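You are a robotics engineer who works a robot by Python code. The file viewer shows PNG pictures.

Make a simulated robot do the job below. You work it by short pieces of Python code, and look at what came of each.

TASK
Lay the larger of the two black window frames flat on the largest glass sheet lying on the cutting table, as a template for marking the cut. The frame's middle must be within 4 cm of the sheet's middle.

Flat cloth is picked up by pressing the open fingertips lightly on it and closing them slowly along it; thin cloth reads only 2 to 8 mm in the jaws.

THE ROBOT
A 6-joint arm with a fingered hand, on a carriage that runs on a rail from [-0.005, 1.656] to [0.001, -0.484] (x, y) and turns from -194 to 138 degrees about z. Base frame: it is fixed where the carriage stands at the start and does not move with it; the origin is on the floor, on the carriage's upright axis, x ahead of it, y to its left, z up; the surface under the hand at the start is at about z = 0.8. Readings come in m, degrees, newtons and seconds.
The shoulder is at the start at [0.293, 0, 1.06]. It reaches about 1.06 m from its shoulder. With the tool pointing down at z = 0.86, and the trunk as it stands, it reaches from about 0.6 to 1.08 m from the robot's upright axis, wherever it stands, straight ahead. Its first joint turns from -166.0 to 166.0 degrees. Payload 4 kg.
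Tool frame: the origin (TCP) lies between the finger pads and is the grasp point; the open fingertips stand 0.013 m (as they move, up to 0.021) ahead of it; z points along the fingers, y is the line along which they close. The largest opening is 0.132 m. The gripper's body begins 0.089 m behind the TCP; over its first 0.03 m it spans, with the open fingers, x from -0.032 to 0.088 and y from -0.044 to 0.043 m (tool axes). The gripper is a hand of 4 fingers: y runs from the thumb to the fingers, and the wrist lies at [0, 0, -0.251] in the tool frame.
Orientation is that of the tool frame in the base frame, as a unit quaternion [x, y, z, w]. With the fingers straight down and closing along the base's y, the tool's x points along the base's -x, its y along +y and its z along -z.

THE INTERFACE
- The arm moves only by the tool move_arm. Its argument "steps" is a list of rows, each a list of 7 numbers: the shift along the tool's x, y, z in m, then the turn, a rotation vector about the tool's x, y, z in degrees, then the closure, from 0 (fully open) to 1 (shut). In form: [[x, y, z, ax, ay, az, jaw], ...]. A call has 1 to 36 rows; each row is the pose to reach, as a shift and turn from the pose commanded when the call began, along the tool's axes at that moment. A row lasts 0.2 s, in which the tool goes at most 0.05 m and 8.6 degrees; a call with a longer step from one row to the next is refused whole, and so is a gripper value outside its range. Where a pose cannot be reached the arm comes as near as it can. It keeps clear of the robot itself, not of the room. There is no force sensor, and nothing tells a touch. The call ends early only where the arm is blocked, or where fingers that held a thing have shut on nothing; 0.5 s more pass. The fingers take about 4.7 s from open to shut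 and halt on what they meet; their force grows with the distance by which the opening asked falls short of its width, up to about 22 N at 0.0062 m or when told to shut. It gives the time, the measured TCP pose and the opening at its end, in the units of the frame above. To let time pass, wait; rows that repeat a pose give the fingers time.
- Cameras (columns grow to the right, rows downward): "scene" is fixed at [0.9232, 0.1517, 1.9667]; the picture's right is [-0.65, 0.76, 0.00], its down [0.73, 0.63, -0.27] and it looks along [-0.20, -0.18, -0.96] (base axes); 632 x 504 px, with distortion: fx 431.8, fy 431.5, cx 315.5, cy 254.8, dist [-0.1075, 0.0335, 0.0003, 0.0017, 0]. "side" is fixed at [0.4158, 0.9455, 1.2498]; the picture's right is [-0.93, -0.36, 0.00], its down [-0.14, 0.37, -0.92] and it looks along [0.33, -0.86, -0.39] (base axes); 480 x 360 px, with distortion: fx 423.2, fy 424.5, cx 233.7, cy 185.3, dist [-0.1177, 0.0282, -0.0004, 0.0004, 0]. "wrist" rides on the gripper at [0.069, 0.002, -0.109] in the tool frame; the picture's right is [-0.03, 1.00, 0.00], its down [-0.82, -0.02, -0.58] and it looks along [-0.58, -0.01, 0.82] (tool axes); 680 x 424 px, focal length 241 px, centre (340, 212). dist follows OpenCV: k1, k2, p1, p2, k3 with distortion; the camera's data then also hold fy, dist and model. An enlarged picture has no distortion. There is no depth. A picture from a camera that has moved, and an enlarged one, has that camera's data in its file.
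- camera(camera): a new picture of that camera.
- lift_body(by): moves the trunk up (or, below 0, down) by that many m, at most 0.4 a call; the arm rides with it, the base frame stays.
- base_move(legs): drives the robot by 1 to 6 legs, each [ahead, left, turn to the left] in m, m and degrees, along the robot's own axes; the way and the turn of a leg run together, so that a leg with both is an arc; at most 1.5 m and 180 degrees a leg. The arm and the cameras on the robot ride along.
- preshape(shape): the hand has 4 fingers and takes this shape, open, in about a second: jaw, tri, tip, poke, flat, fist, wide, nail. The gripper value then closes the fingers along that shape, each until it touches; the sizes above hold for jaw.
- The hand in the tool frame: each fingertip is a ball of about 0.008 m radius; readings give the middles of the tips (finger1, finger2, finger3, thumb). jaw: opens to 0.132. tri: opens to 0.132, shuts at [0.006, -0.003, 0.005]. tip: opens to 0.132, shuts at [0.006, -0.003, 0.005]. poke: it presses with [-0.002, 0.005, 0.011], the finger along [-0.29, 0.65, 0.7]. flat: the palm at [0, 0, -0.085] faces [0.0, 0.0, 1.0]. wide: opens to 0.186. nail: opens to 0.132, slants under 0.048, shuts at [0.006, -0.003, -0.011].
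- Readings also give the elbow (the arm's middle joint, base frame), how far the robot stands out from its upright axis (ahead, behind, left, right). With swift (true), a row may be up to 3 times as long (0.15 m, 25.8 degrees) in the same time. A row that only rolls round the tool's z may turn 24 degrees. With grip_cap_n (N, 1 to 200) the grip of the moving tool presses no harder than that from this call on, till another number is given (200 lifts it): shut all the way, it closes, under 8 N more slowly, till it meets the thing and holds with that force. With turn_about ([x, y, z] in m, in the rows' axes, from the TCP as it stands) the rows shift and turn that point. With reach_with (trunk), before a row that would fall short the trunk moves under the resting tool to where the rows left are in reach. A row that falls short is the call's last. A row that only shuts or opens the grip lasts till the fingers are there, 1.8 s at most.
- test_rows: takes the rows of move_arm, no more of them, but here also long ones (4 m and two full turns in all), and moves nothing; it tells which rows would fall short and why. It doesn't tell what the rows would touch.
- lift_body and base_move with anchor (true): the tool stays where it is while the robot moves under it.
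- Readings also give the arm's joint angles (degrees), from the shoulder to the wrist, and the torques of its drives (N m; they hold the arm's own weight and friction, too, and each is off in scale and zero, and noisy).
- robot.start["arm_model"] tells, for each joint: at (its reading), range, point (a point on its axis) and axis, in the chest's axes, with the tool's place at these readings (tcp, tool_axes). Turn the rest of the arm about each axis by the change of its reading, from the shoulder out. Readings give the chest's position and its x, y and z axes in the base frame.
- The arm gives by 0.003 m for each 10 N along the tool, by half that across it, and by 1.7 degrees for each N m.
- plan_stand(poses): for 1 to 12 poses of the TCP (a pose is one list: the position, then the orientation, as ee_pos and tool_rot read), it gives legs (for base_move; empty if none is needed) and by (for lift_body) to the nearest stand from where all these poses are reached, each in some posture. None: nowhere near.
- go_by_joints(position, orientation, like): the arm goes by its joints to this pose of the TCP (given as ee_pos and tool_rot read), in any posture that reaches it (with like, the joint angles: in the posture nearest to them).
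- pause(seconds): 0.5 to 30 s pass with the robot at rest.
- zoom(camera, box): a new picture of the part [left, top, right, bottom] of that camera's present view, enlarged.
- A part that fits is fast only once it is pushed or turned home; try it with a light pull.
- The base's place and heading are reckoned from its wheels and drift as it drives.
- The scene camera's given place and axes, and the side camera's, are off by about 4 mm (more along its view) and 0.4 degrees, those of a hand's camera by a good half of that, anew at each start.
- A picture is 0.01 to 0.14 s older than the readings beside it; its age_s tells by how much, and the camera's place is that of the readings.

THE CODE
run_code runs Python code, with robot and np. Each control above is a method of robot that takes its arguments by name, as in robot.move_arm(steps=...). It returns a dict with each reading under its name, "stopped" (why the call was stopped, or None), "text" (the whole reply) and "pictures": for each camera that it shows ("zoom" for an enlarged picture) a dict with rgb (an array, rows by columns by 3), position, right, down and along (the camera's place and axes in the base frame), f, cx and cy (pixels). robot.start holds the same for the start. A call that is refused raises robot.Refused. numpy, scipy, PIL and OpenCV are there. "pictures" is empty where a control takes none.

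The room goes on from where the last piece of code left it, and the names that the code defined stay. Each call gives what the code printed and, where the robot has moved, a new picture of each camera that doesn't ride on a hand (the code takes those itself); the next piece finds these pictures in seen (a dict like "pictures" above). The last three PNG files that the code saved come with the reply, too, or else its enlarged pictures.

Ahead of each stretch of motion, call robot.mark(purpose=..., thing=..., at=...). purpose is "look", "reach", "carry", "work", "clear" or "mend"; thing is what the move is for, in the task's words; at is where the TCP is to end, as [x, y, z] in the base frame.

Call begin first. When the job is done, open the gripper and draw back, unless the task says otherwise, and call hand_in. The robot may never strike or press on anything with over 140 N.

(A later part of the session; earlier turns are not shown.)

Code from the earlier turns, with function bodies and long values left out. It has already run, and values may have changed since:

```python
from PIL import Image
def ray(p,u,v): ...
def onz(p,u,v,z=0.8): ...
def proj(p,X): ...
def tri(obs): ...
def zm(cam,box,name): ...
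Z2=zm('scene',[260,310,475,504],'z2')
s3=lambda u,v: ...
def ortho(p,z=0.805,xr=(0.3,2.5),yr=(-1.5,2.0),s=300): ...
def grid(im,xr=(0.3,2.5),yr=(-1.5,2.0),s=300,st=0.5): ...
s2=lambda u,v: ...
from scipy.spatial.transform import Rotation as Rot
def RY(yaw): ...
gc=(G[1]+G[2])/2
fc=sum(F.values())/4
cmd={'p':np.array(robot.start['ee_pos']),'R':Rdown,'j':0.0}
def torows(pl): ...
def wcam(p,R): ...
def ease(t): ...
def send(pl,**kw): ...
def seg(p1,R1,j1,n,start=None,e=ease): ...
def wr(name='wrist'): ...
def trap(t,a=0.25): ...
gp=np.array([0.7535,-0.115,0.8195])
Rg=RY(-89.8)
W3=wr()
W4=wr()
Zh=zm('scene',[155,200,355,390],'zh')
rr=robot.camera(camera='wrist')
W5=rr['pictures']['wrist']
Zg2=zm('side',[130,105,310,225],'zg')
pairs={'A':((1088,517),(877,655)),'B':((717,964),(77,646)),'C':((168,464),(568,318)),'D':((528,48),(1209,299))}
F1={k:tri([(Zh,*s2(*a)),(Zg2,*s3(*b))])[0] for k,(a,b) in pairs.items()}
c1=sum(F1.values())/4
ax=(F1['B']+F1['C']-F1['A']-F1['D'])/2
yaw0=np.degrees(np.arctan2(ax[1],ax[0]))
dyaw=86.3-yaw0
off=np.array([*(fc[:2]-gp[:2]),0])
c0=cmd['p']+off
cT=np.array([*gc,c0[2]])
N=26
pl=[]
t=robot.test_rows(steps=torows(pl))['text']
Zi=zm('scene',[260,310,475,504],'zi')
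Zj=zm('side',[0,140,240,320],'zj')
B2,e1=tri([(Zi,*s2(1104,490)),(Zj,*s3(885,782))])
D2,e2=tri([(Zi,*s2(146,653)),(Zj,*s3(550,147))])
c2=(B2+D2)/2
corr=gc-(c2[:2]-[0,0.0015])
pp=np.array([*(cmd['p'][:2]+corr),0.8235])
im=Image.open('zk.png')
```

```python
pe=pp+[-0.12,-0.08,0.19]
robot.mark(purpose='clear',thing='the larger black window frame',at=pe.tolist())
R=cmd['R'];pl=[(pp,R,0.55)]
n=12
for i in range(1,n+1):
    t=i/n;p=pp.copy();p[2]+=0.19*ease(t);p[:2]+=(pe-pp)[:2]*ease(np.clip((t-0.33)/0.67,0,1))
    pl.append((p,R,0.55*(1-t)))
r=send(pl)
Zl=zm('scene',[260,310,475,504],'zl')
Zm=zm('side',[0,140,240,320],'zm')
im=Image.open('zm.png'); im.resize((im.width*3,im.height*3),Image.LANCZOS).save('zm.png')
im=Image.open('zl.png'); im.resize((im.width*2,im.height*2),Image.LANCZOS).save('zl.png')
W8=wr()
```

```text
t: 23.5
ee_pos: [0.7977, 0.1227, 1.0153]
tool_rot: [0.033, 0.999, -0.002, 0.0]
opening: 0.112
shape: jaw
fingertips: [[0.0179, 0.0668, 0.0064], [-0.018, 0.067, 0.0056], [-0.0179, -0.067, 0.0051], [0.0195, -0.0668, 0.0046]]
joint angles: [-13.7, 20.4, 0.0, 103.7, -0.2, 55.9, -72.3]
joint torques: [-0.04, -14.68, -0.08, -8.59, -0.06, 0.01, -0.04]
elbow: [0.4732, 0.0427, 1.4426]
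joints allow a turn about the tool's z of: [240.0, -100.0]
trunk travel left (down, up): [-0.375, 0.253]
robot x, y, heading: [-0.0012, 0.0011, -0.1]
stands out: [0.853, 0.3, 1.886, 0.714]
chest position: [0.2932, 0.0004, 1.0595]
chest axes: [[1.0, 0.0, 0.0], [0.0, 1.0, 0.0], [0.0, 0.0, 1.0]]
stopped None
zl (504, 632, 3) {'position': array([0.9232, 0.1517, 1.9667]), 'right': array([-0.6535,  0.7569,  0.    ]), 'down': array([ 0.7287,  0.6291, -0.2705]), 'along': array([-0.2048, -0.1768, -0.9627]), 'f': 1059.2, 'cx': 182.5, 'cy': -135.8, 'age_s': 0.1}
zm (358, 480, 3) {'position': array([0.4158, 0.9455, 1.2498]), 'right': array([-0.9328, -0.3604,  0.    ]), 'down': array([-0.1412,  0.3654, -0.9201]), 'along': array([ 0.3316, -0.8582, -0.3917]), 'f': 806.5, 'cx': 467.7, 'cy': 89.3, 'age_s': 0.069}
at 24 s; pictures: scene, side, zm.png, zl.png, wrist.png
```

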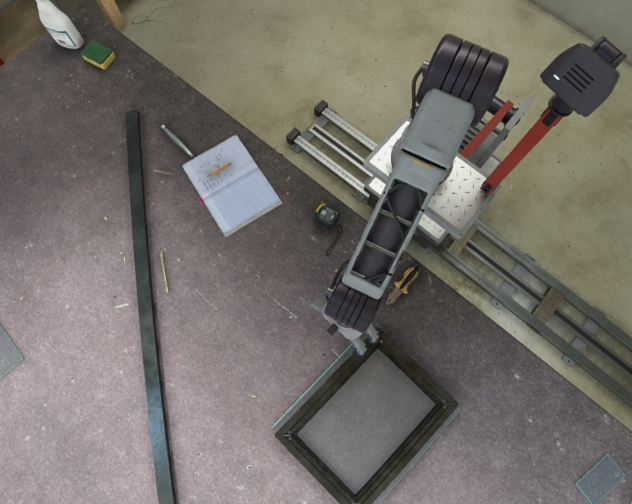

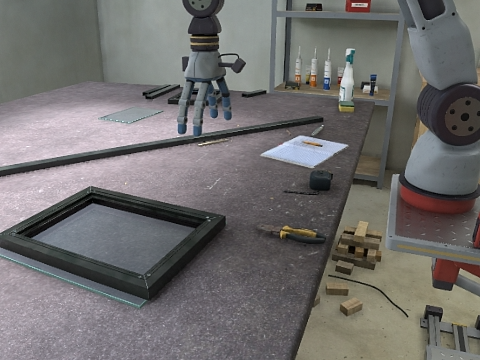

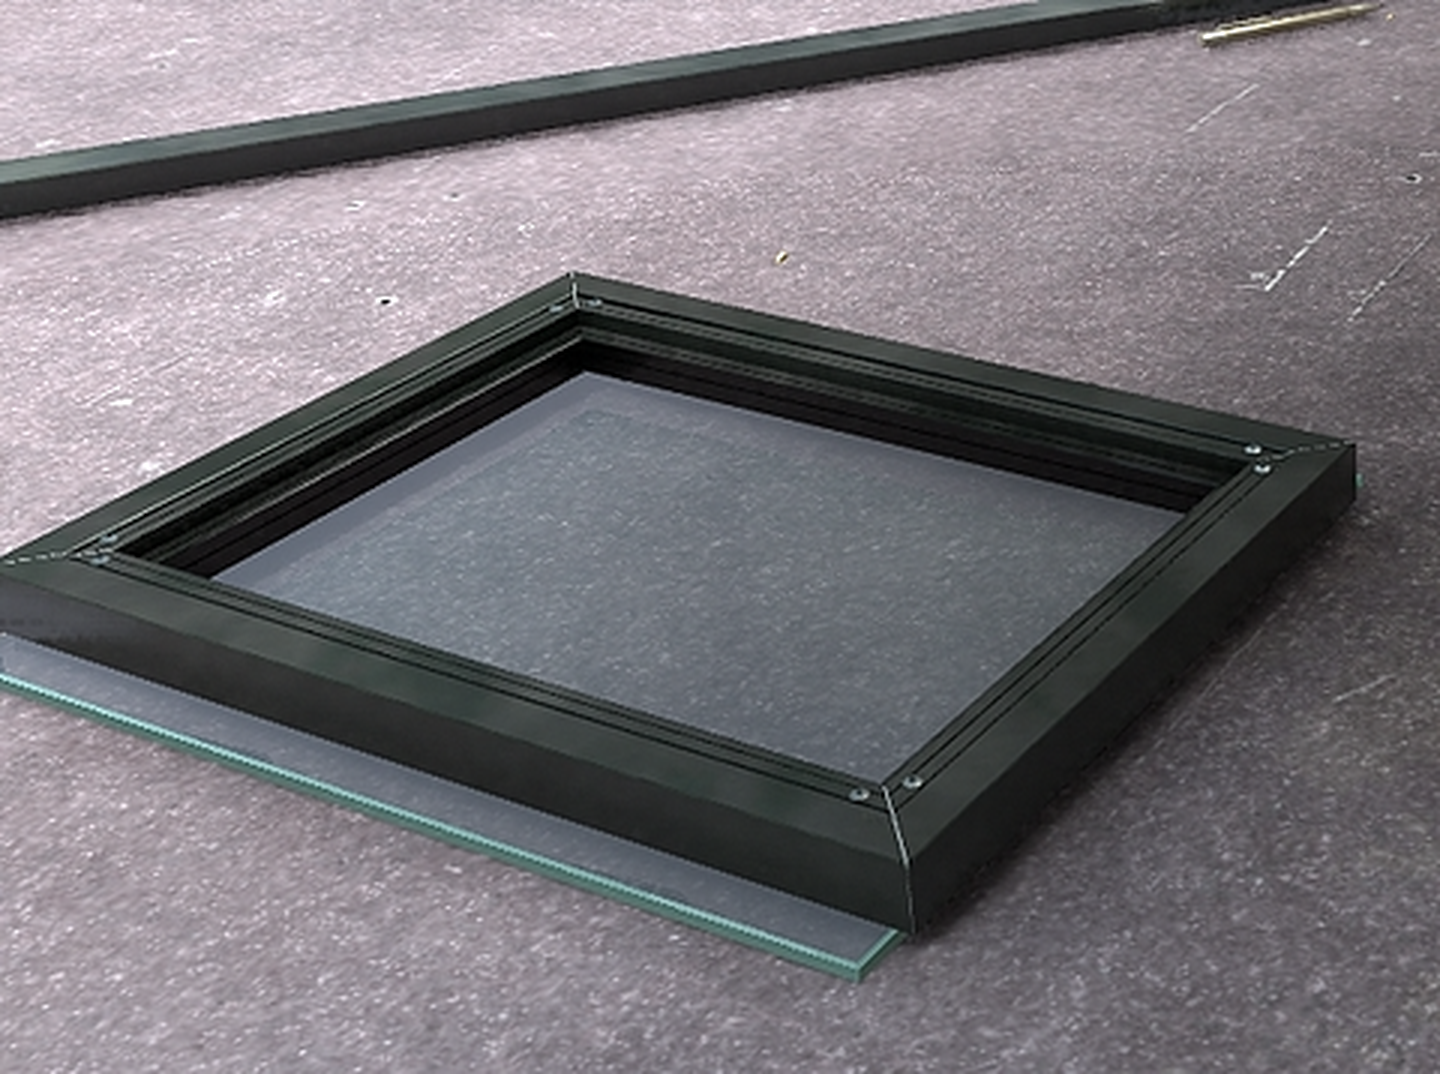

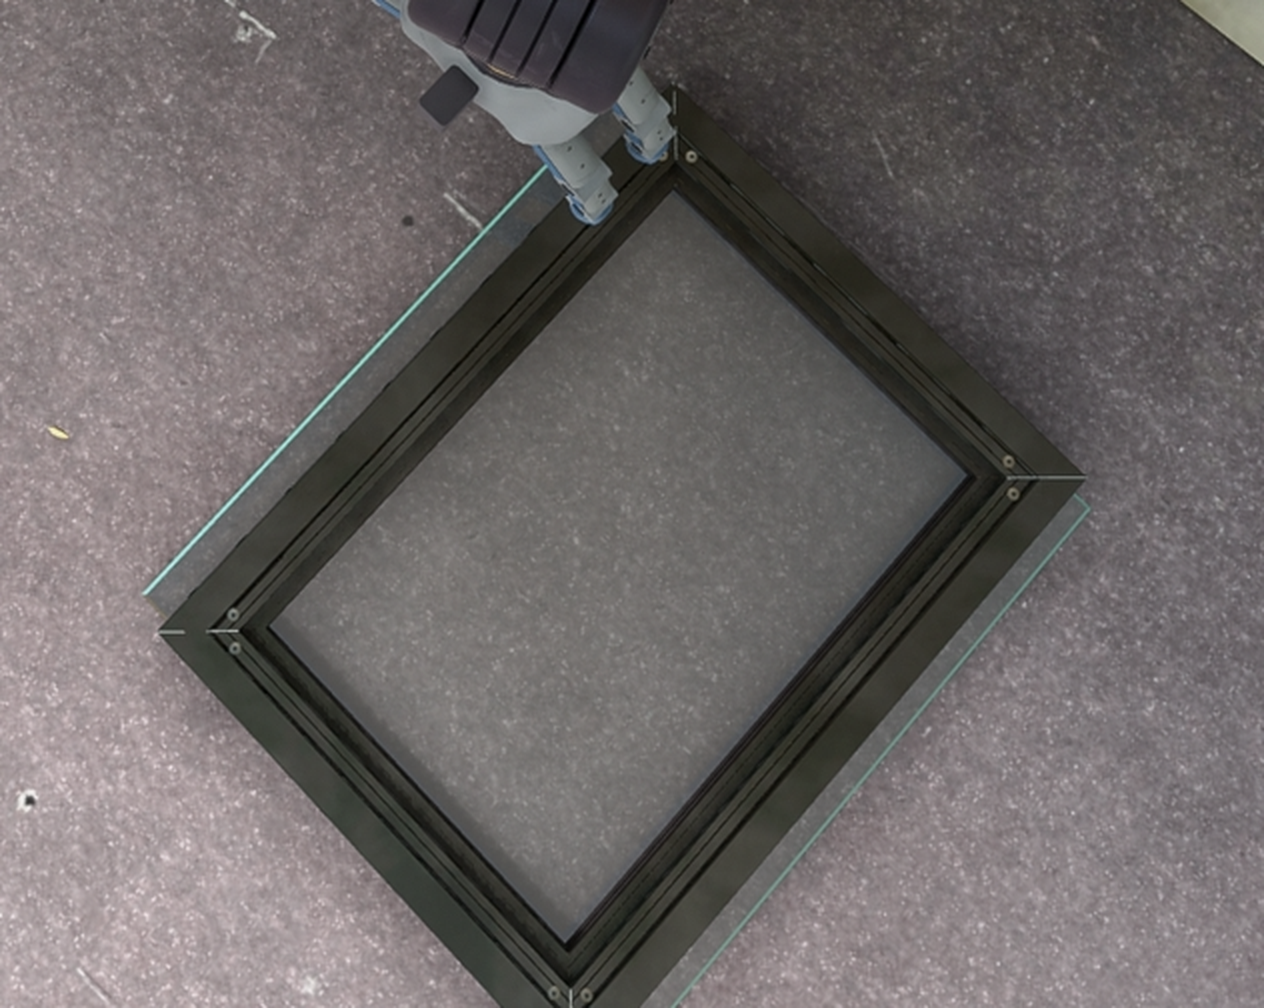

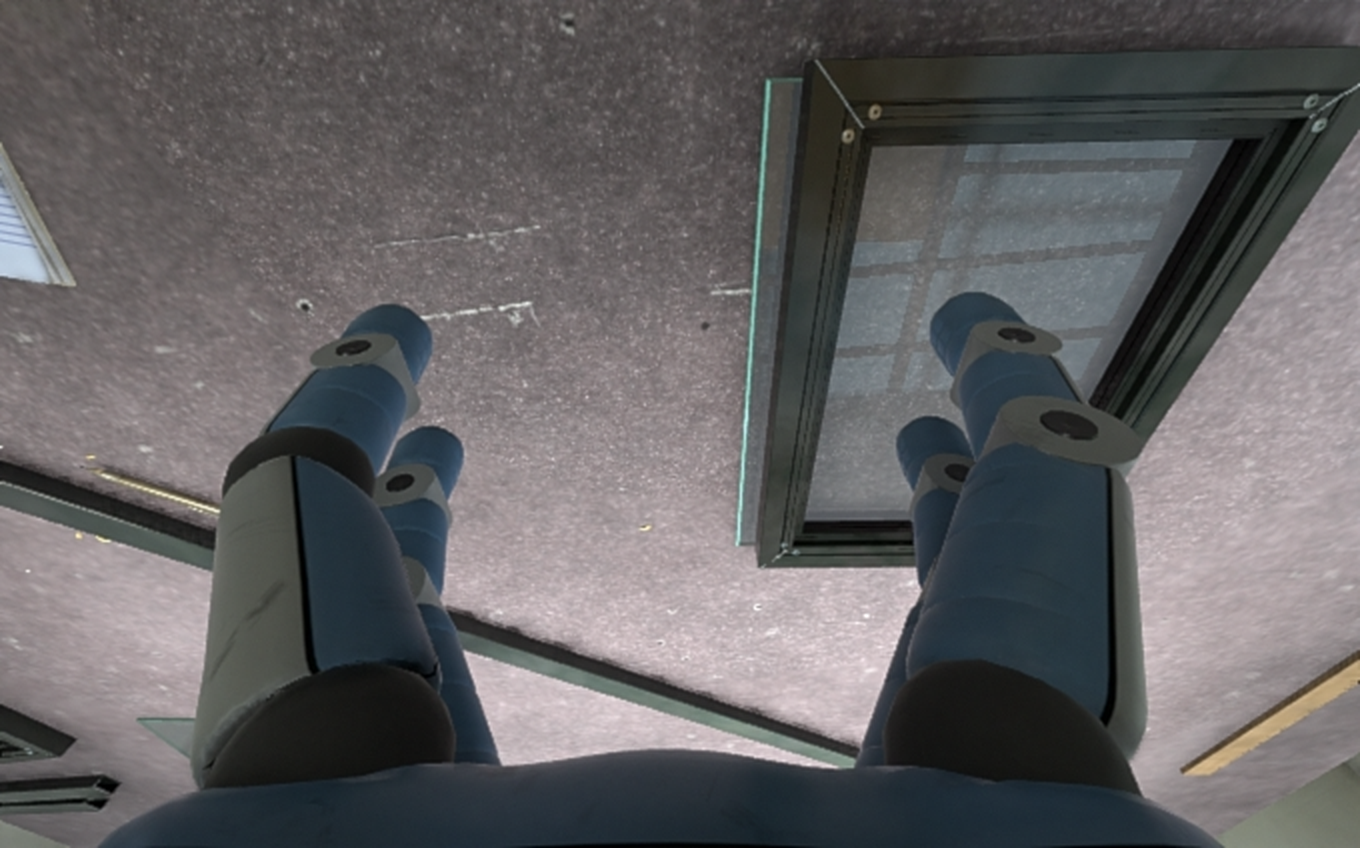

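```python
Q={k:tri([(Zl,*s2(*a)),(Zm,*s3(*b))])[0] for k,(a,b) in {'A':((675,84),(1356,443)),'B':((1086,477),(907,862)),'D':((158,632),(573,271))}.items()}
print(Q);c=(Q['B']+Q['D'])/2;print(c,gc,np.linalg.norm(c[:2]-gc))
print('sheet corners now',onz(Zl,*s2(1090,510),0.8093),onz(Zl,*s2(144,594),0.8093),'before',onz(Z2,545,255,0.8093),onz(Z2,72,297,0.8093))
```

```text
{'A': array([0.7238, 0.1962, 0.8341]), 'B': array([0.7431, 0.4768, 0.8342]), 'D': array([1.1024, 0.1706, 0.8357])}
[0.9228 0.3237 0.835 ] [0.9241 0.3244] 0.0014883468594890689
sheet corners now [0.7493 0.4938 0.8093] [1.097  0.1527 0.8093] before [0.7494 0.4941 0.8093] [1.097  0.1531 0.8093]
at 24 s; pictures: none, as the robot has not moved
```

Request:
hand_in()

```text
Handed in.
```

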